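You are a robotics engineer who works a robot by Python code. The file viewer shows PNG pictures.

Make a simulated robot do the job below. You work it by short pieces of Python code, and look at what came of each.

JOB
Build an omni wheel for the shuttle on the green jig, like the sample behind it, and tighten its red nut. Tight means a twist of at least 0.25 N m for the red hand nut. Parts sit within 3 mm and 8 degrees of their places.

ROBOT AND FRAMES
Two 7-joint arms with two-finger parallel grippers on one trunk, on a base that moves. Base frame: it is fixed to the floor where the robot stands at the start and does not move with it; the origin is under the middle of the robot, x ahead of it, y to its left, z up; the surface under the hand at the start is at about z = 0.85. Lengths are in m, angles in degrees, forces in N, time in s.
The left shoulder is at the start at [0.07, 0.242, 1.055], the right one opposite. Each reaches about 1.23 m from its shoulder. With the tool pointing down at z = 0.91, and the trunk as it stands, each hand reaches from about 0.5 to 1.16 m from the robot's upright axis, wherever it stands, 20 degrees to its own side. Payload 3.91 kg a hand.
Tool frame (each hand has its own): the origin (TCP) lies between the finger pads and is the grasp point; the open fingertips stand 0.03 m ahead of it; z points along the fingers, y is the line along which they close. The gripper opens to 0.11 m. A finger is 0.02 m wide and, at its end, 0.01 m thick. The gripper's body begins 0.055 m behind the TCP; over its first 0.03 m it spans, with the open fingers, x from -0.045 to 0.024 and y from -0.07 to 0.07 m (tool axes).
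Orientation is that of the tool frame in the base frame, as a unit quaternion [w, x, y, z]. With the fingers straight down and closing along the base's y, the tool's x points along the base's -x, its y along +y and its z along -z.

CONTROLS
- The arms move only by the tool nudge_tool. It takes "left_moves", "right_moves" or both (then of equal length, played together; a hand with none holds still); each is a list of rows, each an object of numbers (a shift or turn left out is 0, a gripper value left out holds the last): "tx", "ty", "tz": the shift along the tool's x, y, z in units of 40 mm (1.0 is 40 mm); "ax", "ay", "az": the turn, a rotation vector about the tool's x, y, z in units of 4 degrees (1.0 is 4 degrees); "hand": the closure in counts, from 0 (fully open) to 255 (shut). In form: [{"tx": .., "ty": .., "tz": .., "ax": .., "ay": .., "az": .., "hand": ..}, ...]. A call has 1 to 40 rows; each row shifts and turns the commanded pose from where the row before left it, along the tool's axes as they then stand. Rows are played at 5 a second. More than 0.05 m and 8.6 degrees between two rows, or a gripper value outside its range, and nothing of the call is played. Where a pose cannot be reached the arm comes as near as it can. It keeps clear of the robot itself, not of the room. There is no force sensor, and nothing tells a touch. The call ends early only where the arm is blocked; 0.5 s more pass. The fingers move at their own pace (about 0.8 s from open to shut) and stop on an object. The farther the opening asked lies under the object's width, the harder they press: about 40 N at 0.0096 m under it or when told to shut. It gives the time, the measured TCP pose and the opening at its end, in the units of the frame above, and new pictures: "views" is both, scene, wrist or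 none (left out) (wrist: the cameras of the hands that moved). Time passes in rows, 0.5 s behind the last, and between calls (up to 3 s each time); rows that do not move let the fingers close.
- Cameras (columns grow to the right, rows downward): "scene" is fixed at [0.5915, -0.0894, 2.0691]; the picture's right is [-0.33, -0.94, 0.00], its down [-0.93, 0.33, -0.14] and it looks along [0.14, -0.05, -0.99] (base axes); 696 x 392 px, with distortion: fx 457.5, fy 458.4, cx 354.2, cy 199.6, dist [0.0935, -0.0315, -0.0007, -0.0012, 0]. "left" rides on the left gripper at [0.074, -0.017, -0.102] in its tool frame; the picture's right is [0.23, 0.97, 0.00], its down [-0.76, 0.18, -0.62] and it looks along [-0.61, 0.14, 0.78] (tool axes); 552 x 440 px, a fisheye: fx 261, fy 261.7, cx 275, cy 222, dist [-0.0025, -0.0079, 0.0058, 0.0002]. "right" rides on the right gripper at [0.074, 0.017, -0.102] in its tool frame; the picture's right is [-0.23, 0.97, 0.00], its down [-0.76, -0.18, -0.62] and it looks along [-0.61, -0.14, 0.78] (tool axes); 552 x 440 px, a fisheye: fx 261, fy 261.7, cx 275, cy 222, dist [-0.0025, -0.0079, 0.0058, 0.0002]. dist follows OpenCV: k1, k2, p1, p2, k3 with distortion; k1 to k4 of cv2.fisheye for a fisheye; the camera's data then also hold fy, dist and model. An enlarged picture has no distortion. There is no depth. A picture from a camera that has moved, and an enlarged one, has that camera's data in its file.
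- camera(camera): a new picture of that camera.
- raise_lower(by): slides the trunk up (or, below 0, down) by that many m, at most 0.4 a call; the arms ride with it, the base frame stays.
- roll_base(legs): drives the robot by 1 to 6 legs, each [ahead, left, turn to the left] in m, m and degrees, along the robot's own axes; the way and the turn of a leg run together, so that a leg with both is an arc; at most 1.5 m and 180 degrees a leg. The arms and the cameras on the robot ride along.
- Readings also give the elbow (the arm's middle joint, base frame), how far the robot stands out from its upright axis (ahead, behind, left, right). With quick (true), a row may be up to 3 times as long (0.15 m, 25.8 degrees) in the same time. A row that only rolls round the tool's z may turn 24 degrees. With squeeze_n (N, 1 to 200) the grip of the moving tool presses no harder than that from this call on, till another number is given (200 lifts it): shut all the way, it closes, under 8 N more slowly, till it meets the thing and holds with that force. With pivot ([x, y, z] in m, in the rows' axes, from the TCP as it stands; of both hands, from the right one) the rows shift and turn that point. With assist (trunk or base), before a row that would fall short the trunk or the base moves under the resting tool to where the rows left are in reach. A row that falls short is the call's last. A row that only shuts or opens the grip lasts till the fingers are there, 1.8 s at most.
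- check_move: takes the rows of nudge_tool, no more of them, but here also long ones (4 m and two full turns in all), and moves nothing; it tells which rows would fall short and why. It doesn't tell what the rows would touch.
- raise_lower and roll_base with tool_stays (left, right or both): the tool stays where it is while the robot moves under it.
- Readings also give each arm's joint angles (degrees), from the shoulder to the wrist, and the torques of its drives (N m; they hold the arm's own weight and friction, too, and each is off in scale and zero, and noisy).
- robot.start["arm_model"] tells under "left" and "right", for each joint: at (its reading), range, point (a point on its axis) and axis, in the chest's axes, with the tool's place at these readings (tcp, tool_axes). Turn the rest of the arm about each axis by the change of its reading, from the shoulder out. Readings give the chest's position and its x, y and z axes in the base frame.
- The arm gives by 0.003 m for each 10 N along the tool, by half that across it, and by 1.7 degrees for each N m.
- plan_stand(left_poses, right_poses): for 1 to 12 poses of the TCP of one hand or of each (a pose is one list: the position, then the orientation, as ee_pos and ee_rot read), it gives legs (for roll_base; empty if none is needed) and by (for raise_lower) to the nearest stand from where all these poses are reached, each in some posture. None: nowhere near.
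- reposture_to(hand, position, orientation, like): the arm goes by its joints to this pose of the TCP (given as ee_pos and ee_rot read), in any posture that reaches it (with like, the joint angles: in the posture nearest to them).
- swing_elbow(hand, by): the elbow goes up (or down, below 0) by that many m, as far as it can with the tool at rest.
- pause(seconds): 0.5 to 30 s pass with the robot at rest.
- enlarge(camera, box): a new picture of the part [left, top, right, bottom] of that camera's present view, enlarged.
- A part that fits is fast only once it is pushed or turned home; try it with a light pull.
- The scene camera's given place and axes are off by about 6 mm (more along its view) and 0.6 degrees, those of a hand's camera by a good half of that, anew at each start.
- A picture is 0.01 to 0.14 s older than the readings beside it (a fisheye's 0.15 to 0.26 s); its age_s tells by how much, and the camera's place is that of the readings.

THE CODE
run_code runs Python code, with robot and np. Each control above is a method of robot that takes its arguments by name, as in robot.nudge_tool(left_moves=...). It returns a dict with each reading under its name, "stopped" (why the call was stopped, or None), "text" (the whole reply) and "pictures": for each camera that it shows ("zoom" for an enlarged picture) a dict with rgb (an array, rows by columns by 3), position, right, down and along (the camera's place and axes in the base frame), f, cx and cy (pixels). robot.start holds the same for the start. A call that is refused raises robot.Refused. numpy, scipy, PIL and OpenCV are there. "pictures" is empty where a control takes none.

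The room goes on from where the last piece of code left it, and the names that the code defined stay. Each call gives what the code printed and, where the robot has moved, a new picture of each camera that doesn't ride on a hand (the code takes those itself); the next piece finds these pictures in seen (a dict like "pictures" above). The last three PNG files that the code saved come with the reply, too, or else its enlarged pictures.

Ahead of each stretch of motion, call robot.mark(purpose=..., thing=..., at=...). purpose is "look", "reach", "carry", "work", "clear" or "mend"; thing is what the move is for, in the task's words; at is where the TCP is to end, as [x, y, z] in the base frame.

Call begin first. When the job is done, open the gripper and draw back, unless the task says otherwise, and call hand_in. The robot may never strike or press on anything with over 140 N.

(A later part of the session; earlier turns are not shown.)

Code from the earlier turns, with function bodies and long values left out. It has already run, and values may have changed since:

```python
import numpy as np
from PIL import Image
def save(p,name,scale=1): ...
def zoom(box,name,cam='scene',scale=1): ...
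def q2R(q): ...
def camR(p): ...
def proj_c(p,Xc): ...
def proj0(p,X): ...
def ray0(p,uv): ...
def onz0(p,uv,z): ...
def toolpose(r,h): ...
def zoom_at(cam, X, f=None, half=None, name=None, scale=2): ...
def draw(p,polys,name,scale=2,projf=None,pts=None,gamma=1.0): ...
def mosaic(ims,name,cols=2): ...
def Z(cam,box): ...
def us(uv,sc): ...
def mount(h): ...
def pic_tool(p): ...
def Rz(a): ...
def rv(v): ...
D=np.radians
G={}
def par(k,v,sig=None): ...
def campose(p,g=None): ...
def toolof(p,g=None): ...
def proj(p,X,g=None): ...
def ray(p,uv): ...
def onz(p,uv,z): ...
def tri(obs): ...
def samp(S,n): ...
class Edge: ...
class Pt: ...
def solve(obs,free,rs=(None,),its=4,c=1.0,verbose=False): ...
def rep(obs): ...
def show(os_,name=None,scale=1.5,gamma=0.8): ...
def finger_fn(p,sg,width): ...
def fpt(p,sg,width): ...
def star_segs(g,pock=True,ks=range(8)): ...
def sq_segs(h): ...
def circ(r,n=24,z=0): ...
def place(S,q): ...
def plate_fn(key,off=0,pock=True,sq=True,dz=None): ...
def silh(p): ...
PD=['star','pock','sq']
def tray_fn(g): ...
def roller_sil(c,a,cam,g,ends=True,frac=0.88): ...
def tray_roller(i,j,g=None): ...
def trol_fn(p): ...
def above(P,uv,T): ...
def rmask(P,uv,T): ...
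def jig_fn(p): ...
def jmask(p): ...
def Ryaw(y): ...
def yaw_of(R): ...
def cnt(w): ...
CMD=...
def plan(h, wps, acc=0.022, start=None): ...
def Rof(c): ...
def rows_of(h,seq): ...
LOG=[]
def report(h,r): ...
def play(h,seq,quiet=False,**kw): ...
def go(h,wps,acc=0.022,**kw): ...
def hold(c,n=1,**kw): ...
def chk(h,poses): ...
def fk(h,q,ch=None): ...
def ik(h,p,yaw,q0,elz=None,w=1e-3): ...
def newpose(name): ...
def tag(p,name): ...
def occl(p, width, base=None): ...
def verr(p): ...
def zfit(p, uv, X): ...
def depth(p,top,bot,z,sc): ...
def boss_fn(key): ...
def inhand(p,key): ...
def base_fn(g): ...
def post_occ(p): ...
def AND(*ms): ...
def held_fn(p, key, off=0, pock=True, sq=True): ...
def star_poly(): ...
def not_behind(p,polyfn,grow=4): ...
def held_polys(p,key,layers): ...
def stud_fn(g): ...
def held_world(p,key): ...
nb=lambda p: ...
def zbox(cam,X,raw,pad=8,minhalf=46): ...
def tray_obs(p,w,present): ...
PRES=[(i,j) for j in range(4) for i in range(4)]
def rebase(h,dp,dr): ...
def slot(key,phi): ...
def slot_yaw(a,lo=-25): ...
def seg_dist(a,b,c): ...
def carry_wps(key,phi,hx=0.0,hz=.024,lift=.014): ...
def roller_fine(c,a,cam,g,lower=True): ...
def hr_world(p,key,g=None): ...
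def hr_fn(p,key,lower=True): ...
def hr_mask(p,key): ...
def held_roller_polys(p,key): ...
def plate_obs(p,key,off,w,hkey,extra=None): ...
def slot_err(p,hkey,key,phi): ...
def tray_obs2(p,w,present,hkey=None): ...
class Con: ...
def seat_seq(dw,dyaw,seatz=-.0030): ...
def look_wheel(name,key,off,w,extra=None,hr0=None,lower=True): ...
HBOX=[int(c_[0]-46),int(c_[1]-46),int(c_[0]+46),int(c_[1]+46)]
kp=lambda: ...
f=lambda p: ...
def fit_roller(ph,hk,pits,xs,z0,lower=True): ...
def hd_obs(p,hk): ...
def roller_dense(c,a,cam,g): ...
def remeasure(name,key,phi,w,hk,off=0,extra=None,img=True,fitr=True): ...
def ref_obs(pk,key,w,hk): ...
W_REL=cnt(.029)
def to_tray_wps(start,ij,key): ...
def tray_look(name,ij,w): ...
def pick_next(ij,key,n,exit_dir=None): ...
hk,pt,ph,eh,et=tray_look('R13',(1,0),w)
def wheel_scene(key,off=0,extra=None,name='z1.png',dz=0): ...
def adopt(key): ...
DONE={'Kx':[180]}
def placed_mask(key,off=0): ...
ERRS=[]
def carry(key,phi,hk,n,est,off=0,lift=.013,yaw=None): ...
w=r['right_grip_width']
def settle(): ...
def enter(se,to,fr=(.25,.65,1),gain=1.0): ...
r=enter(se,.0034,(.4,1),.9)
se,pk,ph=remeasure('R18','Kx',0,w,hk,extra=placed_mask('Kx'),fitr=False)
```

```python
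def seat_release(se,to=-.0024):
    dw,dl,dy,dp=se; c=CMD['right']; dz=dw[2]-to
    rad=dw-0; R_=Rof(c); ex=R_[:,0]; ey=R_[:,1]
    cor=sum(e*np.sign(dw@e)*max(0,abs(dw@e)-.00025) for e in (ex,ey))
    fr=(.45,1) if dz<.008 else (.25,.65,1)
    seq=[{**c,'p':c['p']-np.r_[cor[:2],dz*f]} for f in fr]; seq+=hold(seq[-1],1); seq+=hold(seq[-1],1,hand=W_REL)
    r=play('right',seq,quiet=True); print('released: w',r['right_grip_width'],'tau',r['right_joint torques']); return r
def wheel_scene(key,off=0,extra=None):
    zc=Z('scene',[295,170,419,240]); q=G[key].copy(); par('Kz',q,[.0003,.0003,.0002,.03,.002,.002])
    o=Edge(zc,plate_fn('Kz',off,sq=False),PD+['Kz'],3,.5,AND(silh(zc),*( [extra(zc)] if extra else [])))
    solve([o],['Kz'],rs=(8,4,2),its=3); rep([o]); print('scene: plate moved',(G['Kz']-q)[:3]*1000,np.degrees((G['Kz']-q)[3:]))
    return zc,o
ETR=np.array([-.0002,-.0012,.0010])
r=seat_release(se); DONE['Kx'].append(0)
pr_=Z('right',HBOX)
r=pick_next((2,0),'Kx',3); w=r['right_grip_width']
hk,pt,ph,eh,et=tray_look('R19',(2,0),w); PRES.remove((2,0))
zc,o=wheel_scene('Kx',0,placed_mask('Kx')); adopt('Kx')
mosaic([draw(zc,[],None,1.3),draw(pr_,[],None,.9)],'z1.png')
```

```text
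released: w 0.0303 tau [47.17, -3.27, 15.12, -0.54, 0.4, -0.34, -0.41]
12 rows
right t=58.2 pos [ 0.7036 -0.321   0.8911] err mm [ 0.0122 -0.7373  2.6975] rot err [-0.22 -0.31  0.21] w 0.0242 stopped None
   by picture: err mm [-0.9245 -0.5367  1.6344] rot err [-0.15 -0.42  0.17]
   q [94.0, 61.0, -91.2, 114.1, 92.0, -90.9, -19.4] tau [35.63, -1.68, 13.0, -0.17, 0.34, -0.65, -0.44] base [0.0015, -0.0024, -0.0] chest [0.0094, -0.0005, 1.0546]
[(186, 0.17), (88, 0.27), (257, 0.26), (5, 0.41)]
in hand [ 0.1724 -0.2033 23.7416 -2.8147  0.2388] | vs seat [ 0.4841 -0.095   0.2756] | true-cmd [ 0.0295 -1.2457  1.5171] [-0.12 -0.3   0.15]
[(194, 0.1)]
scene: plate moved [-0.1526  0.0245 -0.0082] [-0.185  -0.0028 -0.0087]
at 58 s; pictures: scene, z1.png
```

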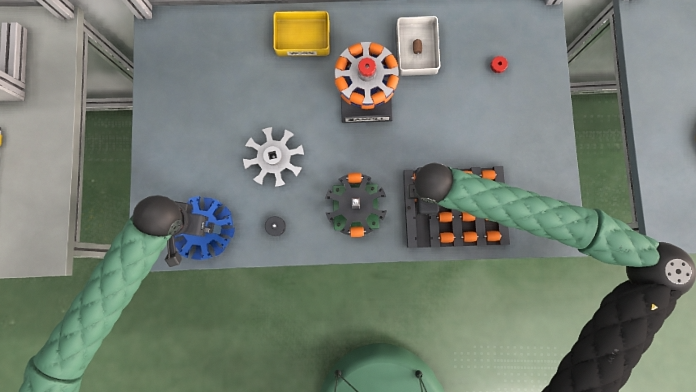

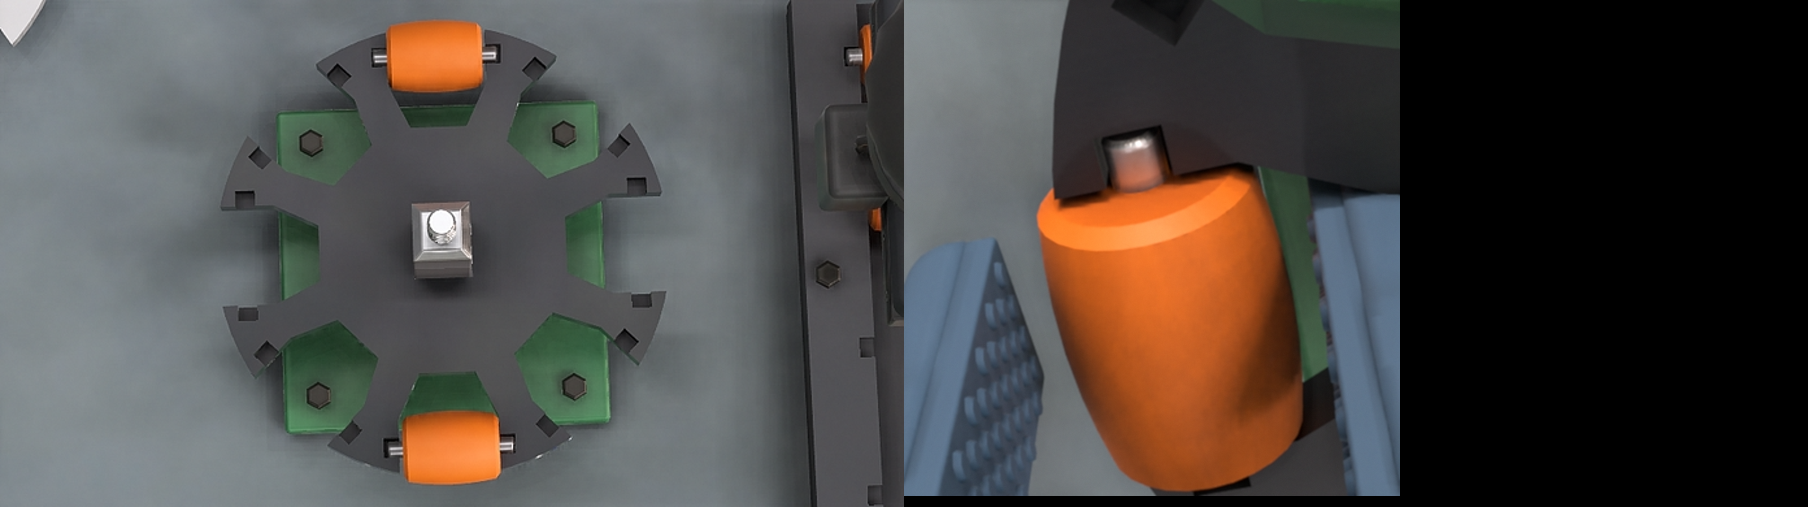

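```python
W_REL=186
def carry(key,phi,hk,n,est,off=0,lift=.013,yaw=None):
    c,a=slot(key,phi+off); y=slot_yaw(a) if yaw is None else yaw; p0=CMD['right']['p']; top=G[key][2]
    tg=c+[0,0,lift]-Ryaw(y)@G[hk][:3]-est
    zc=top+.03+.048 if seg_dist(p0,tg,G['J'])>.062 else G['J'][2]+.075+.055
    wps=[dict(z=zc,r=min(.05,zc-p0[2]-.024)),dict(p=[tg[0],tg[1],zc],yaw=y-.2,r=min(.04,zc-tg[2]-.02)),dict(z=tg[2]+.012,v=.03),dict(p=tg,v=.009)]
    seq=plan('right',wps)
    ck=robot.check_move(right_moves=rows_of('right',seq))['text']
    if 'every row is in reach' not in ck: print(ck); return None
    robot.mark(purpose='carry',thing='roller %d into its pockets'%n,at=[float(tg[0]),float(tg[1]),float(tg[2]-lift-.003)])
    r=play('right',seq,views='none',quiet=True); r=settle(); report('right',r); return r
r=carry('Kx',270,hk,3,np.array([-.0006,-.0003,.0008])); w=r['right_grip_width']
se,pk,ph=remeasure('R20','Kx',270,w,hk,extra=placed_mask('Kx'))
```

```text
right t=62.6 pos [ 0.7191 -0.2158  0.941 ] err mm [0.2597 0.0343 1.3432] rot err [-0.46 -0.34  0.32] w 0.0242 stopped None
   q [100.4, 50.4, -93.5, 112.0, 97.1, -91.6, 78.9] tau [41.39, -5.3, 14.43, 0.15, 0.33, -0.29, -0.35] base [0.0015, -0.0024, -0.0] chest [0.0116, -0.0008, 1.0525]
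[(182, 0.24), (132, 0.16), (28, 0.13)]
in hand [-0.1283 -0.2511 24.1889 -0.0692 -1.2942] | radial,tangential,up mm [-1.0984  0.5915 13.2179] yaw 0.11 pitch 0.34 | true-cmd [-0.1051  0.7867  1.4635] [-0.39 -0.45  0.24]
at 63 s; pictures: scene, z1.png
```

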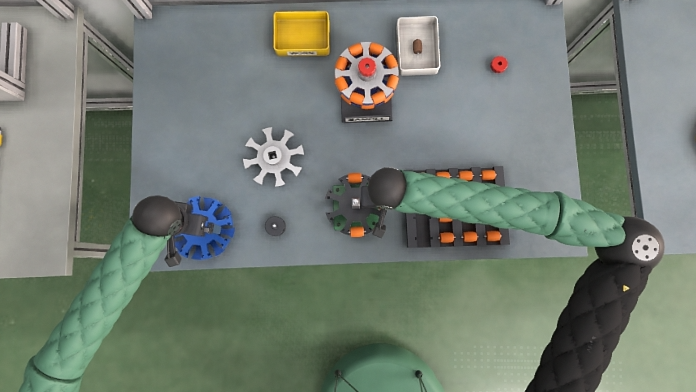

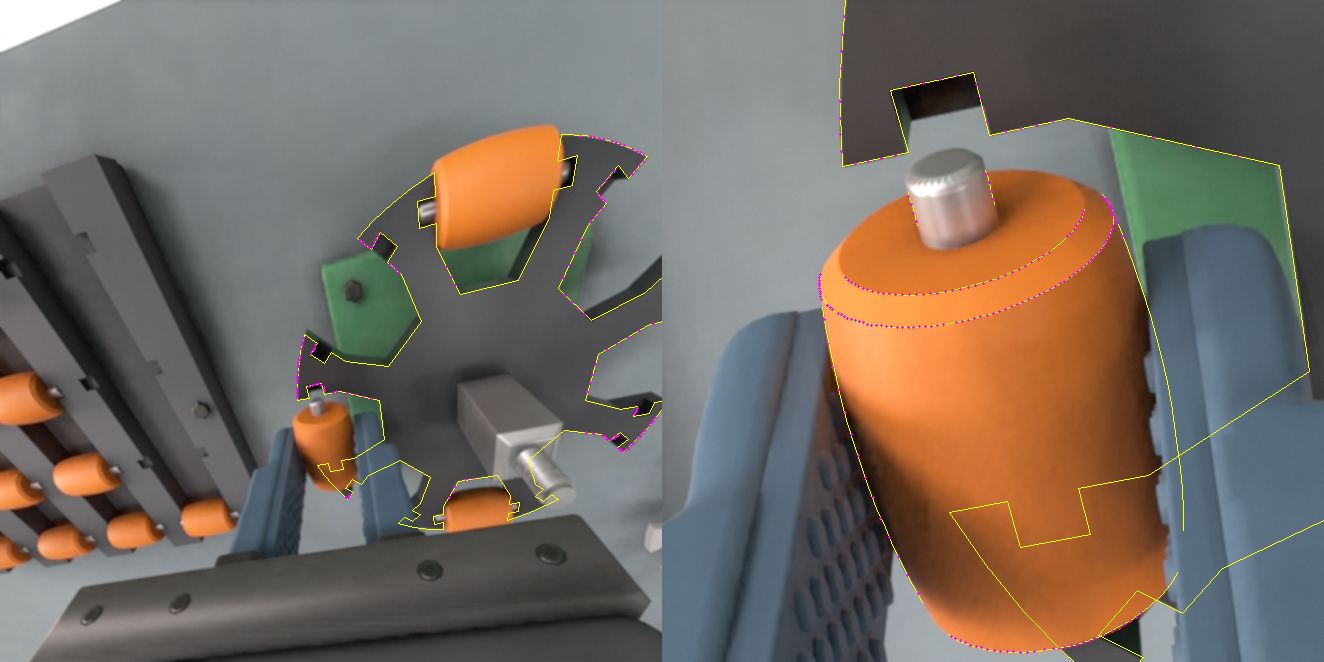

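```python
def logerr(tagn,se,ph): ERRS.append((tagn,CMD['right']['p'].copy(),CMD['right']['yaw'],verr(ph)[0].copy(),verr(ph)[1].copy()))
logerr('hover3',se,ph)
r=enter(se,.0055,(.2,.6,1),.7)
se,pk,ph=remeasure('R21','Kx',270,w,hk,extra=placed_mask('Kx'),fitr=False); logerr('in3',se,ph)
```

```text
[(172, 0.27), (113, 0.24), (18, 0.27)]
in hand [-0.1283 -0.2511 24.1889 -0.0692 -1.2942] | radial,tangential,up mm [-0.3599 -0.5509  5.1835] yaw 0.13 pitch 0.36 | true-cmd [-0.7809  1.0962  1.1461] [-0.54 -0.43  0.26]
at 64 s; pictures: scene, z1.png
```

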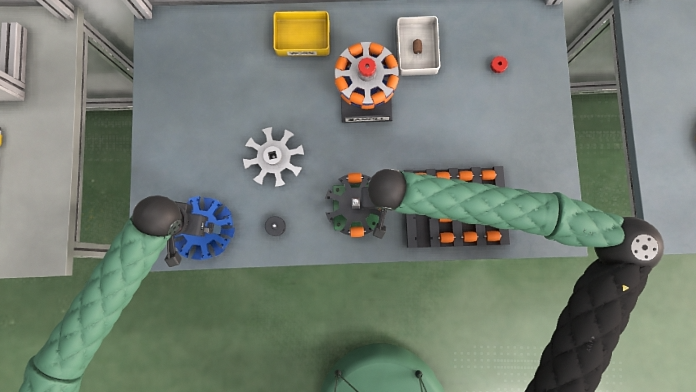

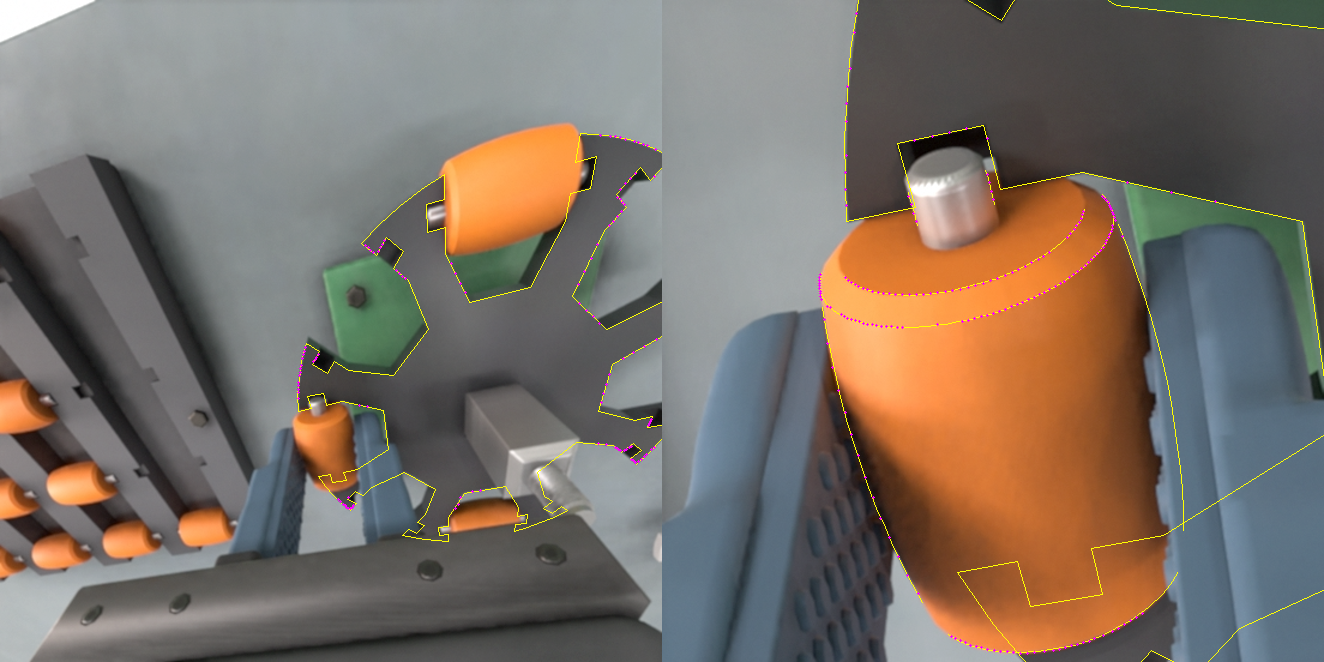

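```python
ETR=np.array([-.0001,-.0012,.0013])
def finish_and_next(se,key,phi,ij,n,off=0):
    global hk,w,r
    r=seat_release(se); DONE[key].append(phi); pr_=Z('right',HBOX)
    r=pick_next(ij,key,n); w=r['right_grip_width']
    hk,pt,ph,eh,et=tray_look('T%d'%n,ij,w); PRES.remove(ij)
    c4,_=hr_world(ph,hk); HZ[hk]=G[hk][2]
    zc,o=wheel_scene(key,off,placed_mask(key,off)); adopt(key)
    mosaic([draw(zc,[],None,1.2),draw(pr_,[],None,.85)],'z1.png')
HZ={}
finish_and_next(se,'Kx',270,(3,0),4)
```

```text
released: w 0.03 tau [40.88, -2.81, 14.69, -0.2, 0.32, -0.36, -0.39]
19 rows
right t=71.0 pos [ 0.7559 -0.3385  0.8901] err mm [ 0.8238 -2.0049  1.9975] rot err [-0.15  0.17  0.05] w 0.0241 stopped None
   by picture: err mm [ 1.4606 -3.3803  1.2838] rot err [ 0.14 -0.15  0.03]
   q [93.7, 58.4, -91.3, 106.5, 92.2, -91.0, -24.4] tau [39.42, -1.72, 15.07, 0.86, 0.17, -0.51, -0.35] base [0.0015, -0.0024, -0.0] chest [0.0108, -0.0003, 1.055]
[(171, 0.19), (79, 0.18), (152, 0.29), (8, 0.33)]
in hand [-0.1137 -0.1941 22.7043 -1.1048 -1.763 ] | vs seat [ 0.6    -0.5897  0.2964] | true-cmd [ 0.0863 -2.1049  0.8003] [ 0.08 -0.12 -0.04]
[(172, 0.16)]
scene: plate moved [0.2409 0.5553 0.0086] [ 0.078   0.0016 -0.0105]
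at 71 s; pictures: scene, z1.png
```

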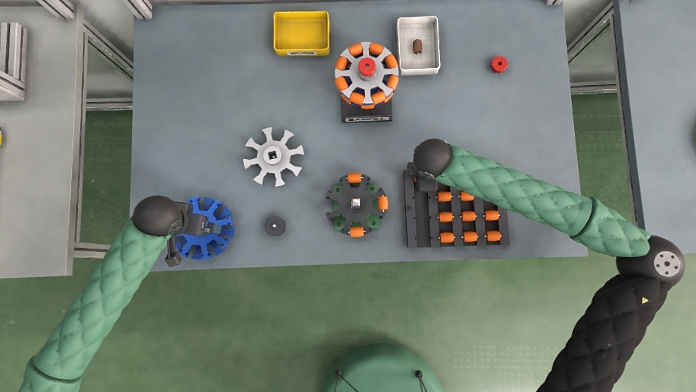

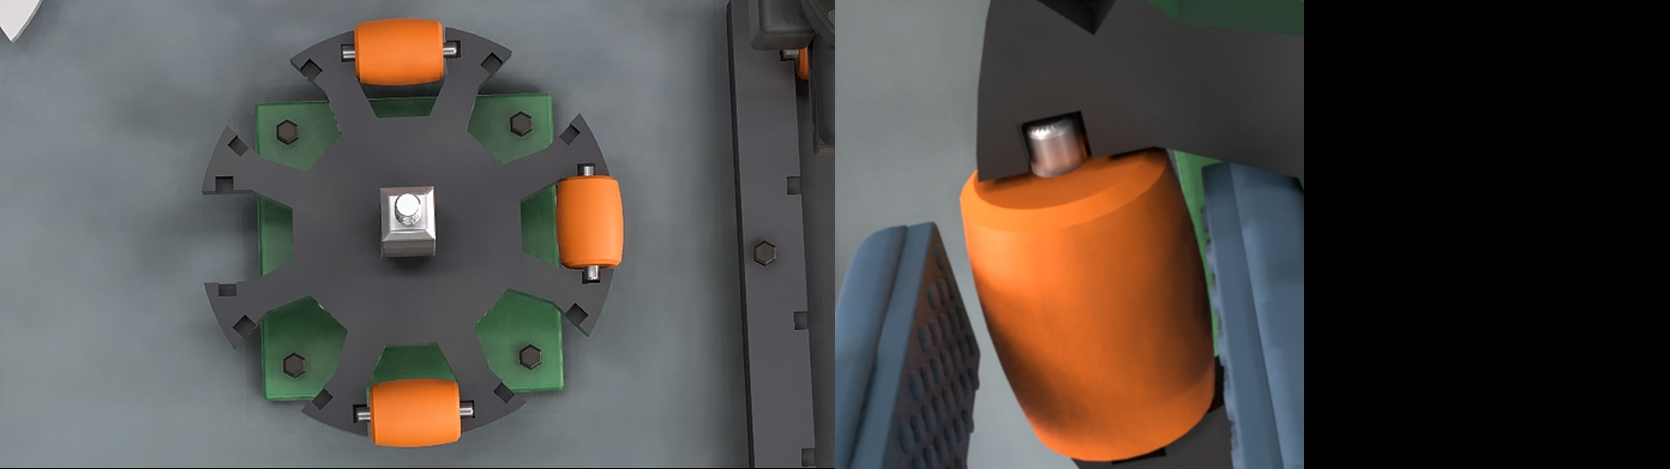

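```python
def place_steps(key,phi,n,est,off=0,yaw=None,ff=np.array([-.0005,0,0])):
    global w,se,r
    r=carry(key,phi,hk,n,est,off,yaw=yaw)
    if r is None: return False
    w=r['right_grip_width']; h0=G[hk].copy()
    se,pk,ph=remeasure('A%d'%n,key,phi+off,w,hk,0,extra=placed_mask(key,off),img=False)
    G[hk]=0.5*(G[hk]+h0) if np.abs(G[hk]-h0)[:3].max()<.0008 and abs(G[hk][3]-h0[3])<.02 else G[hk]
    se=slot_err(ph,hk,key,phi+off); logerr('hover%d'%n,se,ph); print('hover',se[1]*1000)
    if np.abs(se[1][:2]).max()>.004 or abs(se[3])>2 or se[1][2]<.0105: print('CHECK'); show([hd_obs(ph,hk)],'z1.png'); return False
    return True
ok=place_steps('Kx',90,4,np.array([-.0004,.0008,.0012]))
```

```text
right t=75.8 pos [ 0.7597 -0.0814  0.9384] err mm [-0.9191  1.1917  0.1806] rot err [-0.5   0.13 -0.11] w 0.0241 stopped None
   q [101.6, 35.7, -95.6, 103.5, 99.0, -89.0, 84.9] tau [46.85, -3.27, 14.49, -0.53, 0.18, -0.32, -0.42] base [0.0015, -0.0024, -0.0] chest [0.0112, 0.0013, 1.0494]
[(160, 0.25), (86, 0.41), (13, 0.1)]
in hand [-0.2915 -0.254  22.938  -1.0528 -1.8626] | radial,tangential,up mm [ 1.7381  0.9357 12.0475] yaw -0.02 pitch 0.06 | true-cmd [-0.8725  3.0078  0.4787] [-0.6  -0.02  0.07]
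hover [ 1.7691  1.0245 12.1641]
at 76 s; pictures: scene, 198_zoom.png, 199_zoom.png
```

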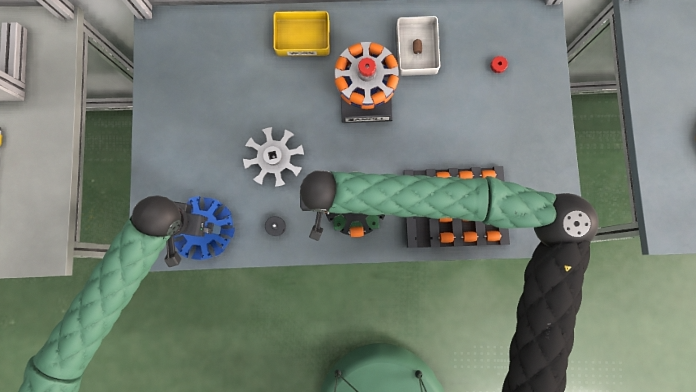

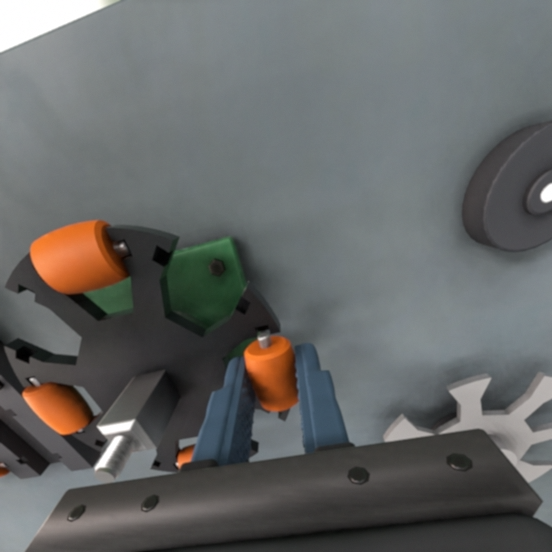

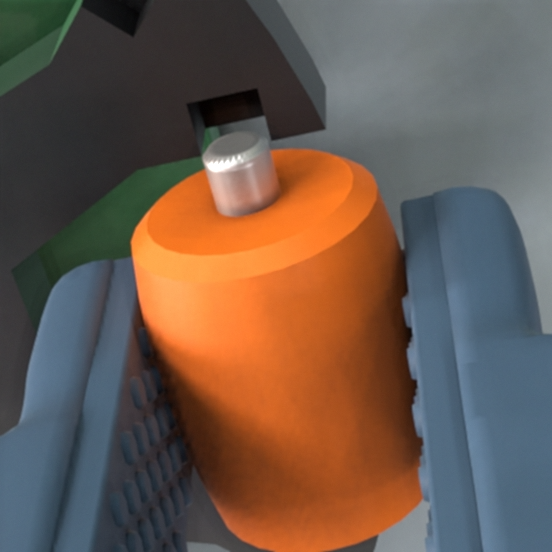

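```python
def enter_check(key,phi,n,off=0,to=.0062,gain=.85,ff=np.array([-.0003,0,0]),sfx=''):
    global se,r
    s2=(se[0]+ff/gain,)+tuple(se[1:]); dz=se[0][2]-to
    r=enter(s2,to,(.15,.55,1) if dz>.004 else (.4,1),gain)
    se,pk,ph=remeasure('B%d%s'%(n,sfx),key,phi+off,w,hk,0,extra=placed_mask(key,off),fitr=False); logerr('in%d'%n,se,ph)
enter_check('Kx',90,4)
```

```text
[(164, 0.44), (67, 0.48), (10, 0.34)]
in hand [-0.2026 -0.224  22.8212 -1.0788 -1.8128] | radial,tangential,up mm [-0.7114 -0.7645  5.212 ] yaw -0.01 pitch -0.09 | true-cmd [-0.6794  1.7256 -0.5084] [-0.41 -0.25  0.09]
at 77 s; pictures: scene, z1.png
```

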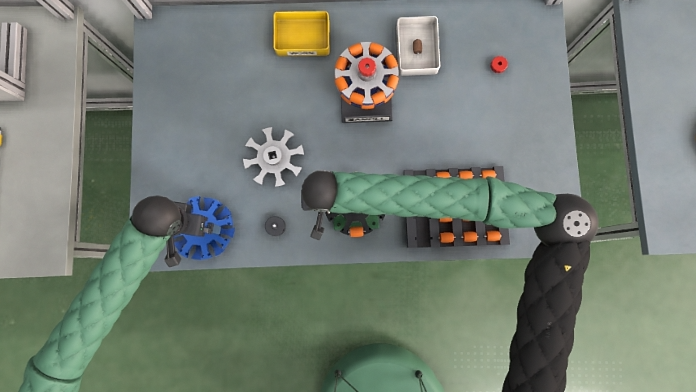

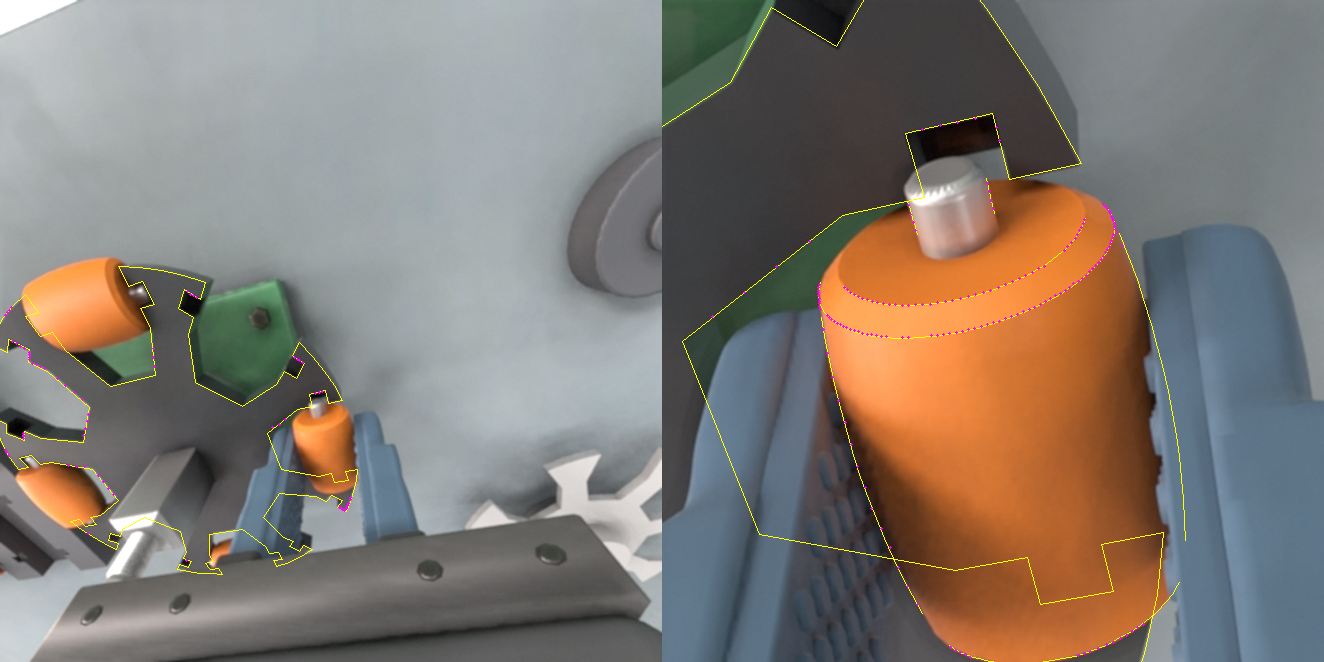

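```python
enter_check('Kx',90,4,to=.0032,gain=.4,ff=np.zeros(3),sfx='b')
for e in ERRS: print(e[0],e[1]*1000,round(e[2],1),e[3]*1000,e[4].round(2))
```

```text
[(161, 0.42), (66, 0.42), (8, 0.38)]
in hand [-0.2026 -0.224  22.8212 -1.0788 -1.8128] | radial,tangential,up mm [-0.0782 -0.4912  3.2069] yaw 0.10 pitch -0.05 | true-cmd [-0.5122  2.0936 -0.5021] [-0.52 -0.17  0.2 ]
hover3 [ 718.8403 -215.8343  939.6568] -17.7 [-0.1051  0.7867  1.4635] [-0.39 -0.45  0.24]
in3 [ 718.2144 -216.4433  931.9388] -17.7 [-0.7809  1.0962  1.1461] [-0.54 -0.43  0.26]
hover4 [760.6191 -82.5917 938.2194] -17.6 [-0.8725  3.0078  0.4787] [-0.6  -0.02  0.07]
in4 [761.3002 -84.2871 932.2553] -17.6 [-0.6794  1.7256 -0.5084] [-0.41 -0.25  0.09]
in4 [761.0935 -83.9241 930.2433] -17.6 [-0.5122  2.0936 -0.5021] [-0.52 -0.17  0.2 ]
at 79 s; pictures: scene, z1.png
```

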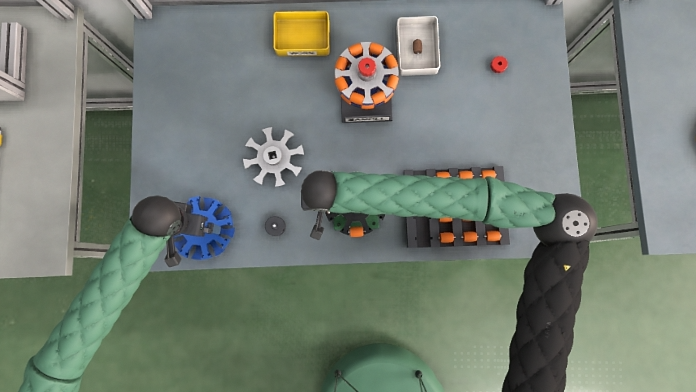

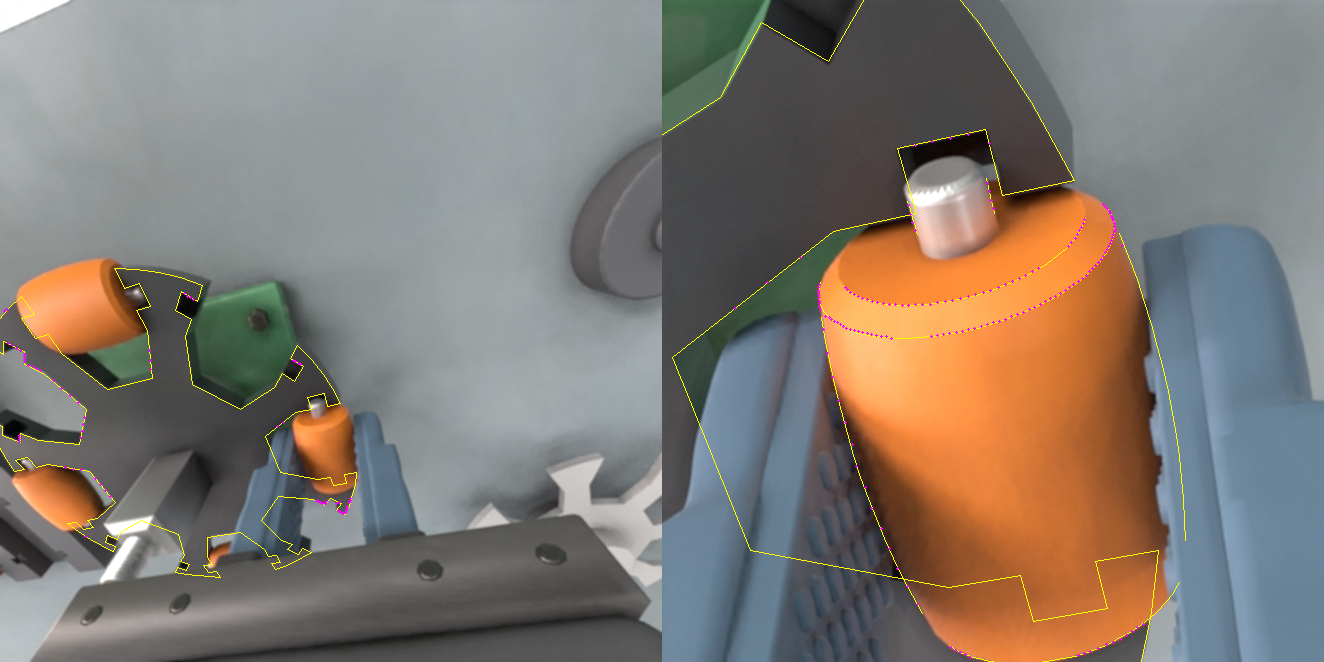

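```python
ETR=np.array([-.0002,-.0015,.0011])
finish_and_next(se,'Kx',90,(0,1),5)
```

```text
released: w 0.0303 tau [47.57, -2.03, 14.16, -0.9, 0.35, -0.46, -0.46]
21 rows
right t=85.8 pos [ 0.5833 -0.3445  0.8897] err mm [0.9038 0.2513 1.3975] rot err [-0.13 -0.24 -0.04] w 0.024 stopped None
   by picture: err mm [1.8739 0.0989 1.8432] rot err [-0.   -0.18  0.13]
   q [96.4, 71.7, -92.7, 129.1, 93.3, -91.1, -15.1] tau [25.66, -5.61, 11.31, -0.03, 0.09, -0.14, -0.35] base [0.0015, -0.0024, -0.0] chest [0.0082, -0.0009, 1.0496]
[(185, 0.18), (79, 0.15), (246, 0.26), (8, 0.28)]
in hand [ 1.3681 -0.1951 22.8975 -5.3767 -4.4875] | vs seat [ 0.5026 -0.1931  0.2933] | true-cmd [ 0.4022 -0.5404  0.7951] [-0.03 -0.26  0.09]
[(153, 0.12)]
scene: plate moved [ 0.294  -0.3405  0.0304] [-0.8455 -0.0065 -0.01  ]
at 86 s; pictures: scene, z1.png
```

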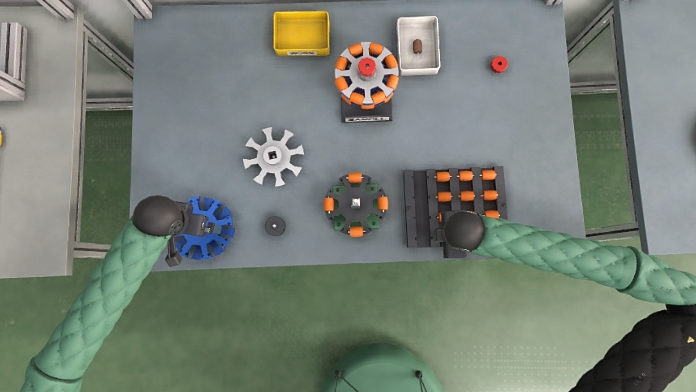

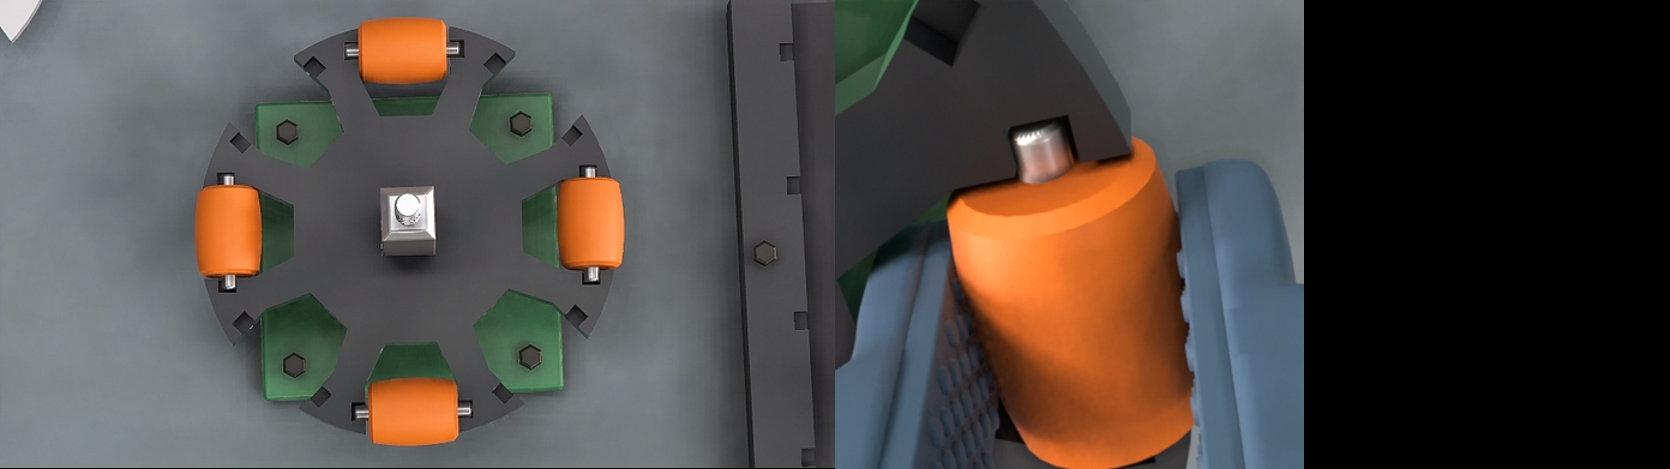

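```python
def bottom_fn(key,off):
    def fn(g): return place(star_segs(g,False)@Rz(D(off)).T+[0,0,-.010],g[key])
    return fn
def more_obs(p,key,off,w,hk,extra):
    toppoly=lambda: [place(star_poly()@Rz(D(off)).T,G[key])]
    def facing(P,uv,T):
        n=np.c_[T[:,1],-T[:,0],0*T[:,0]]; n/=np.linalg.norm(n,axis=1)[:,None]; v=campose(p)[1]-P; v/=np.linalg.norm(v,axis=1)[:,None]; return (n*v).sum(1)>.12
    def notunder(P,uv,T):
        Q=(P-G[key][:3]); a=np.degrees(np.arctan2(Q[:,1],Q[:,0])-G[key][3])-off; rr=np.hypot(Q[:,0],Q[:,1])
        ok=np.ones(len(P),bool)
        for ph_ in DONE[key]: ok&=~((np.abs((a-ph_+180)%360-180)<17)&(rr>.056))
        return ok
    ms=[facing,notunder,occl(p,w),post_occ(p),not_behind(p,held_roller_polys(p,hk),4),not_behind(p,toppoly,2),extra]
    return Edge(p,bottom_fn(key,off),PD+[key],4,.4,AND(*ms))
def shaft_obs(p,key,w):
    def fn(g):
        h,H=g['jg'][:2]; z0=g[key][2]-g['J'][2]+.003
        return place(np.concatenate([sq_segs(h)+[0,0,H],np.array([[[a*h,b*h,z0],[a*h,b*h,H-.002]] for a in (1,-1) for b in (1,-1)])]),g['J'])
    return Edge(p,fn,['J','jg'],5,.2,AND(jmask(p),occl(p,w)))
def remeasure(name,key,phi,w,hk,off=0,extra=None,img=True,fitr=True):
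    newpose(name); pk=tag(Z('right',[100,20,450,285]),name); ph=tag(Z('right',HBOX),name); off=OFF[key]
    G[name][:3]=0.5*(CMD['right']['p']+ESTW-pic_tool(pk)[1])
    eh=[hd_obs(ph,hk)]
    if fitr: solve(eh,[hk],rs=(10,5,3,2),its=3)
    else: eh[0].match(2)
    ep=[plate_obs(p,key,off,w,hk,extra(p)) for p in (pk,ph)]
    em=[more_obs(pk,key,off,w,hk,extra(pk)),shaft_obs(pk,key,w)]
    solve(ep[:1]+em,[name],rs=(8,5,3),its=3); sd=solve(ep+em,[name],rs=(5,3,2),its=3); rep(eh+ep+em)
    se=slot_err(ph,hk,key,phi); print('in hand',G[hk]*1000,'| radial,tangential,up mm',se[1]*1000,'yaw %.2f pitch %.2f'%se[2:],'| true-cmd',verr(ph)[0]*1000,verr(ph)[1].round(2))
    if img: mosaic([show([ep[0]]+em,None,1.2),show([eh[0],ep[1]],None,1.2)],'z1.png')
    else: Image.new('RGB',(8,8)).save('z1.png')
    return se,pk,ph
OFF={'Kx':0}
def est_wheel(c): return np.array([-.0004,.0008+.010*(c[1]+.2)-.008*(c[0]-.72),.0007])
def place_steps(key,phi,n,yaw=None,img=True):
    global w,se,r,ESTW
    off=OFF[key]; ESTW=est_wheel(slot(key,phi+off)[0])
    r=carry(key,phi,hk,n,ESTW,off,yaw=yaw)
    if r is None: return False
    w=r['right_grip_width']; h0=G[hk].copy()
    se,pk,ph=remeasure('A%d'%n,key,phi+off,w,hk,0,extra=placed_mask(key,off),img=img)
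    G[hk]=0.5*(G[hk]+h0) if np.abs(G[hk]-h0)[:3].max()<.0008 and abs(G[hk][3]-h0[3])<.02 else G[hk]
    se=slot_err(ph,hk,key,phi+off); logerr('hover%d'%n,se,ph); print('hover',se[1]*1000)
    if np.abs(se[1][:2]).max()>.004 or abs(se[3])>2 or se[1][2]<.0105: print('CHECK'); return False
    return True
ok=place_steps('Kx',225,5)
```

```text
right t=89.0 pos [ 0.677  -0.1796  0.9394] err mm [0.3659 1.365  0.4874] rot err [-0.04 -0.11  0.01] w 0.024 stopped None
   q [96.2, 49.4, -88.0, 117.3, 96.3, -93.9, -48.3] tau [40.57, -3.09, 12.95, 0.06, 0.24, -0.37, -0.37] base [0.0015, -0.0024, -0.0] chest [0.0103, -0.0002, 1.0534]
[(175, 0.2), (94, 0.25), (16, 0.22), (52, 0.19), (32, 0.39)]
in hand [ 1.3054 -0.1932 22.9789 -4.8331 -6.322 ] | radial,tangential,up mm [-0.8941  1.2012 12.9044] yaw 0.11 pitch 0.00 | true-cmd [1.0051 0.5058 0.6917] [ 0.07 -0.07 -0.05]
hover [-0.8949  1.2327 12.9449]
at 89 s; pictures: scene, z1.png
```

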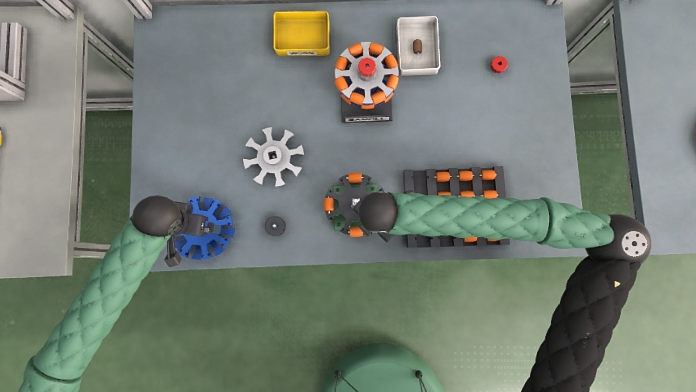

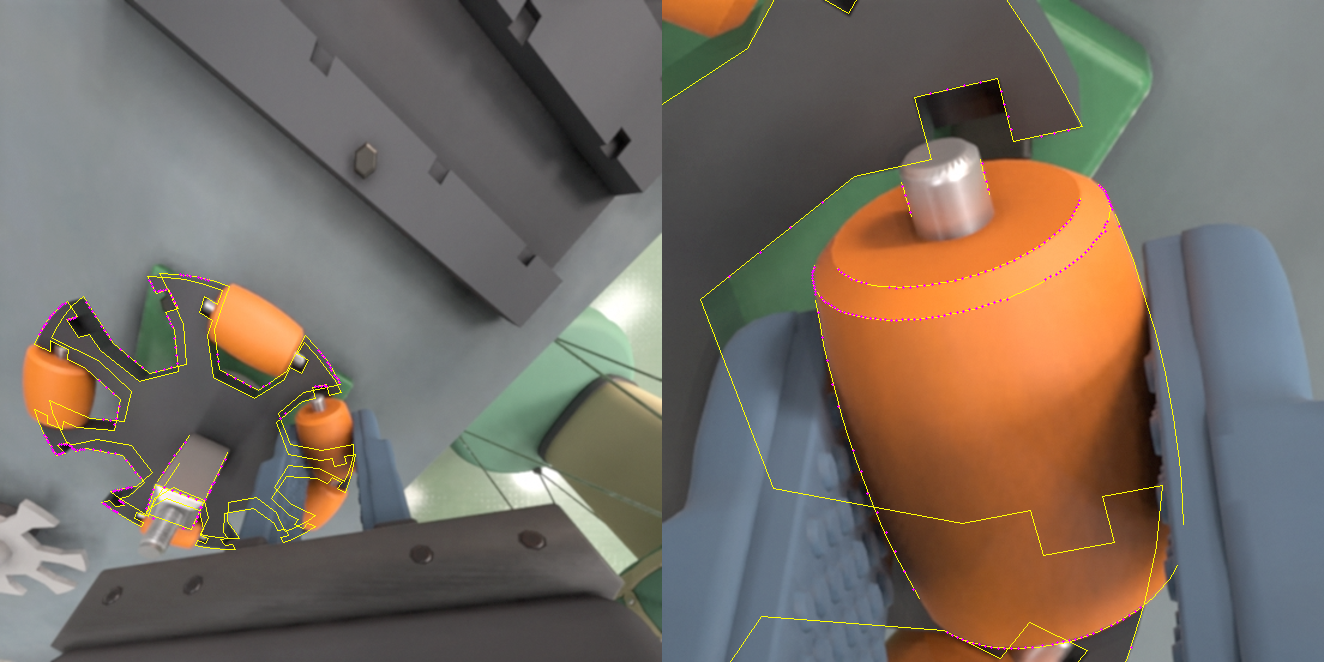

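```python
def enter_check(key,phi,n,to=.0062,gain=.6,sfx=''):
    global se,r
    off=OFF[key]; dz=se[0][2]-to
    r=enter(se,to,(.15,.55,1) if dz>.004 else (.4,1),gain)
    se,pk,ph=remeasure('B%d%s'%(n,sfx),key,phi+off,w,hk,0,extra=placed_mask(key,off),fitr=False); logerr('in%d'%n,se,ph)
enter_check('Kx',225,5)
```

```text
[(177, 0.21), (90, 0.31), (9, 0.17), (51, 0.26), (31, 0.2)]
in hand [ 1.3368 -0.1941 22.9382 -5.1049 -5.4047] | radial,tangential,up mm [0.2648 0.8736 5.9342] yaw -0.02 pitch 0.06 | true-cmd [ 0.6218 -0.0943  0.425 ] [ 0.02 -0.07 -0.13]
at 90 s; pictures: scene, z1.png
```

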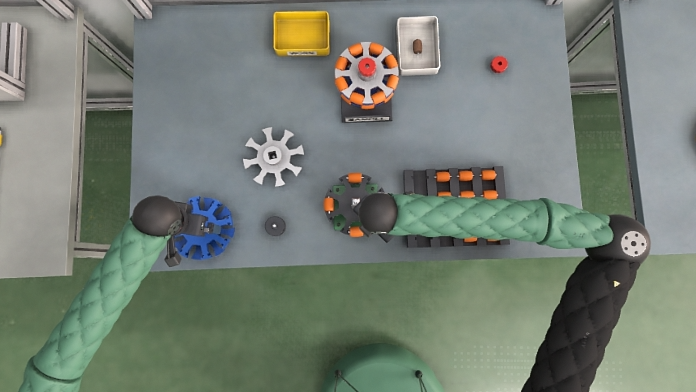

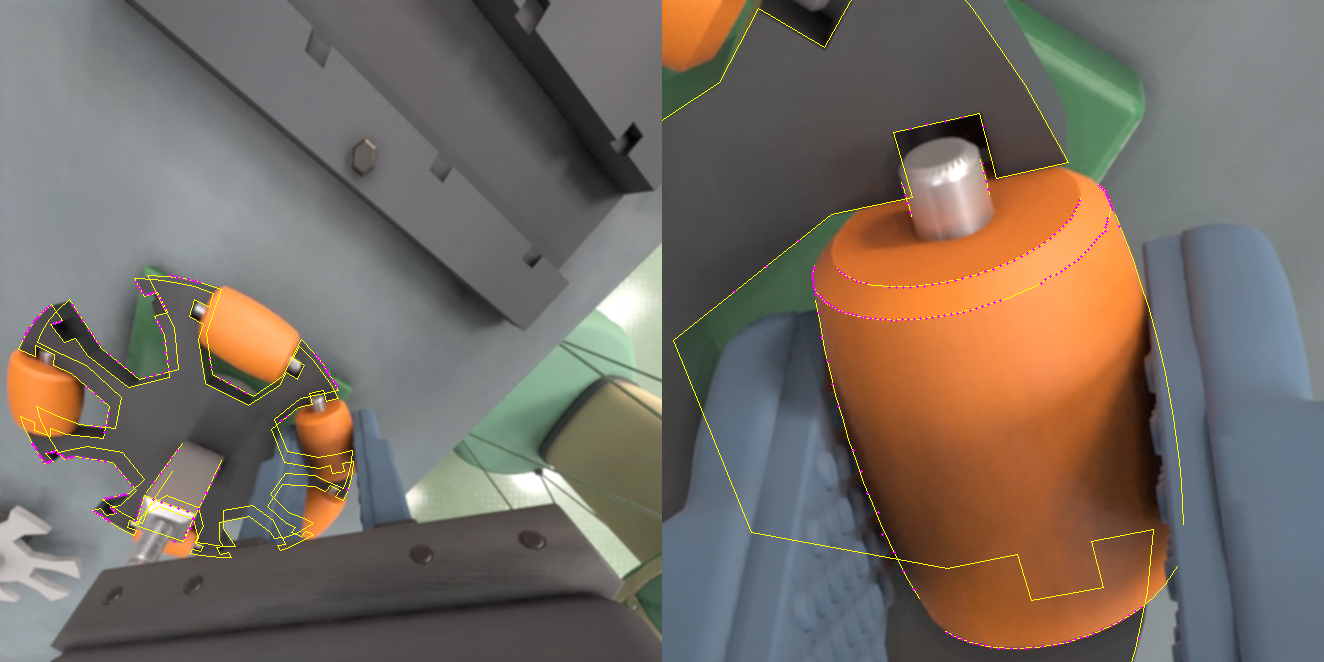

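```python
def set_etr(ij):
    global ETR
    c=tray_roller(*ij)[0]; ETR=np.array([.0003,-.0006-.008*(c[0]-.59),.0008])
set_etr((2,1)); finish_and_next(se,'Kx',225,(2,1),6)
```

```text
released: w 0.0314 tau [40.83, -4.61, 14.1, 0.31, 0.45, -0.09, -0.49]
13 rows
right t=98.3 pos [ 0.6849 -0.3757  0.8898] err mm [-0.173   1.653   1.1975] rot err [-0.36 -0.13  0.3 ] w 0.0242 stopped None
   by picture: err mm [1.6667 1.4274 0.5524] rot err [-0.3  -0.25  0.37]
   q [94.8, 66.5, -91.6, 115.2, 92.4, -91.6, -24.0] tau [33.19, -3.7, 14.31, 1.62, 0.54, -0.23, -0.34] base [0.0015, -0.0024, -0.0] chest [0.0111, -0.002, 1.0497]
[(187, 0.16), (92, 0.19), (319, 0.24), (11, 0.11)]
in hand [ 1.5068 -0.2299 23.1307  1.3781  3.6546] | vs seat [-0.2331  1.0275  0.6024] | true-cmd [0.5734 1.2345 1.0307] [-0.3  -0.25  0.29]
[(136, 0.13)]
scene: plate moved [-0.3537 -0.1951 -0.0171] [ 0.8471 -0.0028 -0.0002]
at 98 s; pictures: scene, z1.png
```

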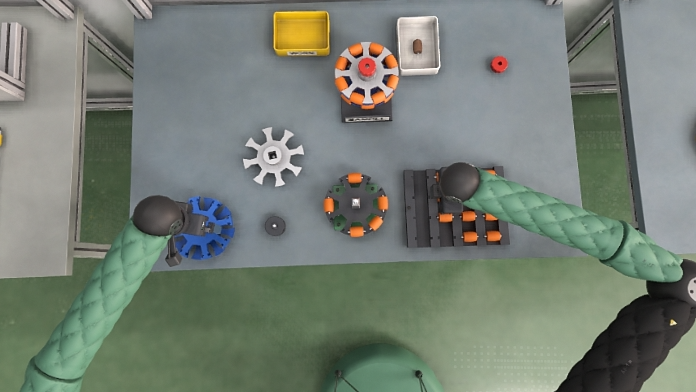

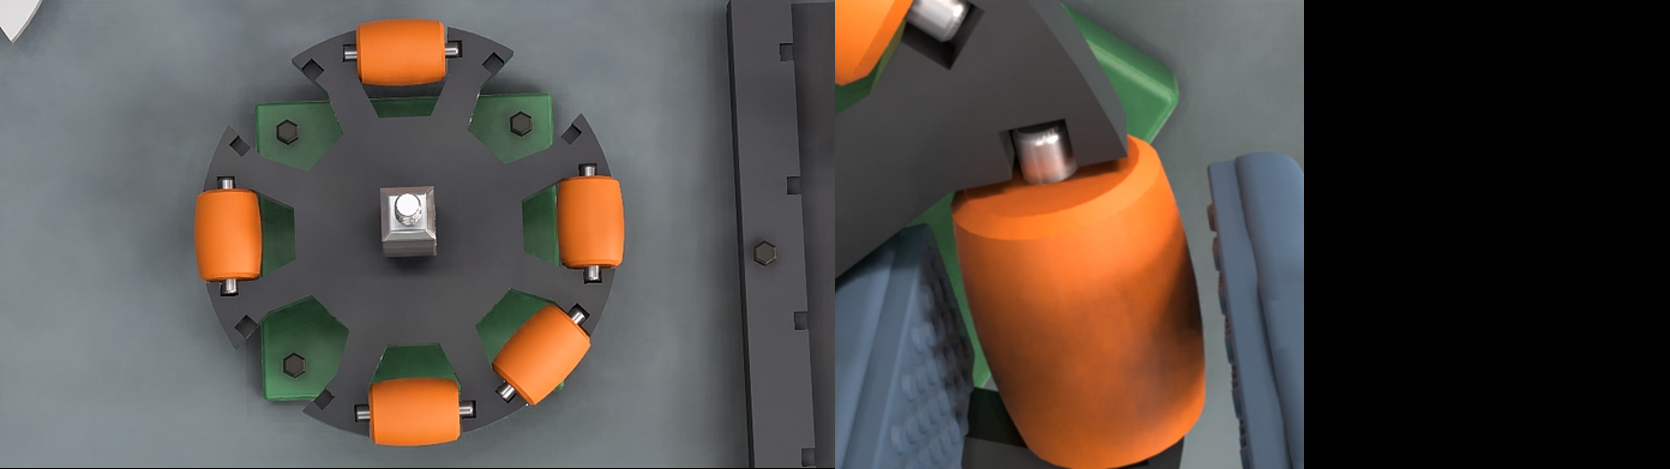

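```python
def est_wheel(c): return np.array([.0002,.0012,.0007])
ok=place_steps('Kx',45,6,img=False)
if ok: enter_check('Kx',45,6,gain=.7)
```

```text
right t=102.6 pos [ 0.7998 -0.1149  0.9397] err mm [-0.4515  2.0234  0.5542] rot err [-0.36 -0.19  0.18] w 0.0242 stopped None
   q [95.4, 36.9, -88.2, 98.7, 94.4, -94.2, -55.5] tau [49.25, -2.31, 14.19, 0.32, 0.36, -0.36, -0.43] base [0.0015, -0.0024, -0.0] chest [0.0114, 0.0003, 1.0535]
[(169, 0.22), (93, 0.24), (25, 0.31), (24, 0.14), (30, 0.65)]
in hand [ 1.4405 -0.1786 23.2938 -9.512   0.6624] | radial,tangential,up mm [ 0.576   0.2943 12.3355] yaw -0.07 pitch -0.52 | true-cmd [0.6706 1.6911 0.1994] [-0.19 -0.1   0.17]
hover [ 0.6017  0.2611 12.417 ]
[(161, 0.58), (78, 0.24), (18, 0.33), (23, 0.28), (31, 0.8)]
in hand [ 1.4736 -0.2042 23.2122 -4.0669  2.1585] | radial,tangential,up mm [-0.0472 -0.6973  5.7517] yaw -0.12 pitch -0.39 | true-cmd [ 0.8119  0.9713 -0.2534] [-0.38 -0.14  0.21]
at 104 s; pictures: scene, z1.png
```

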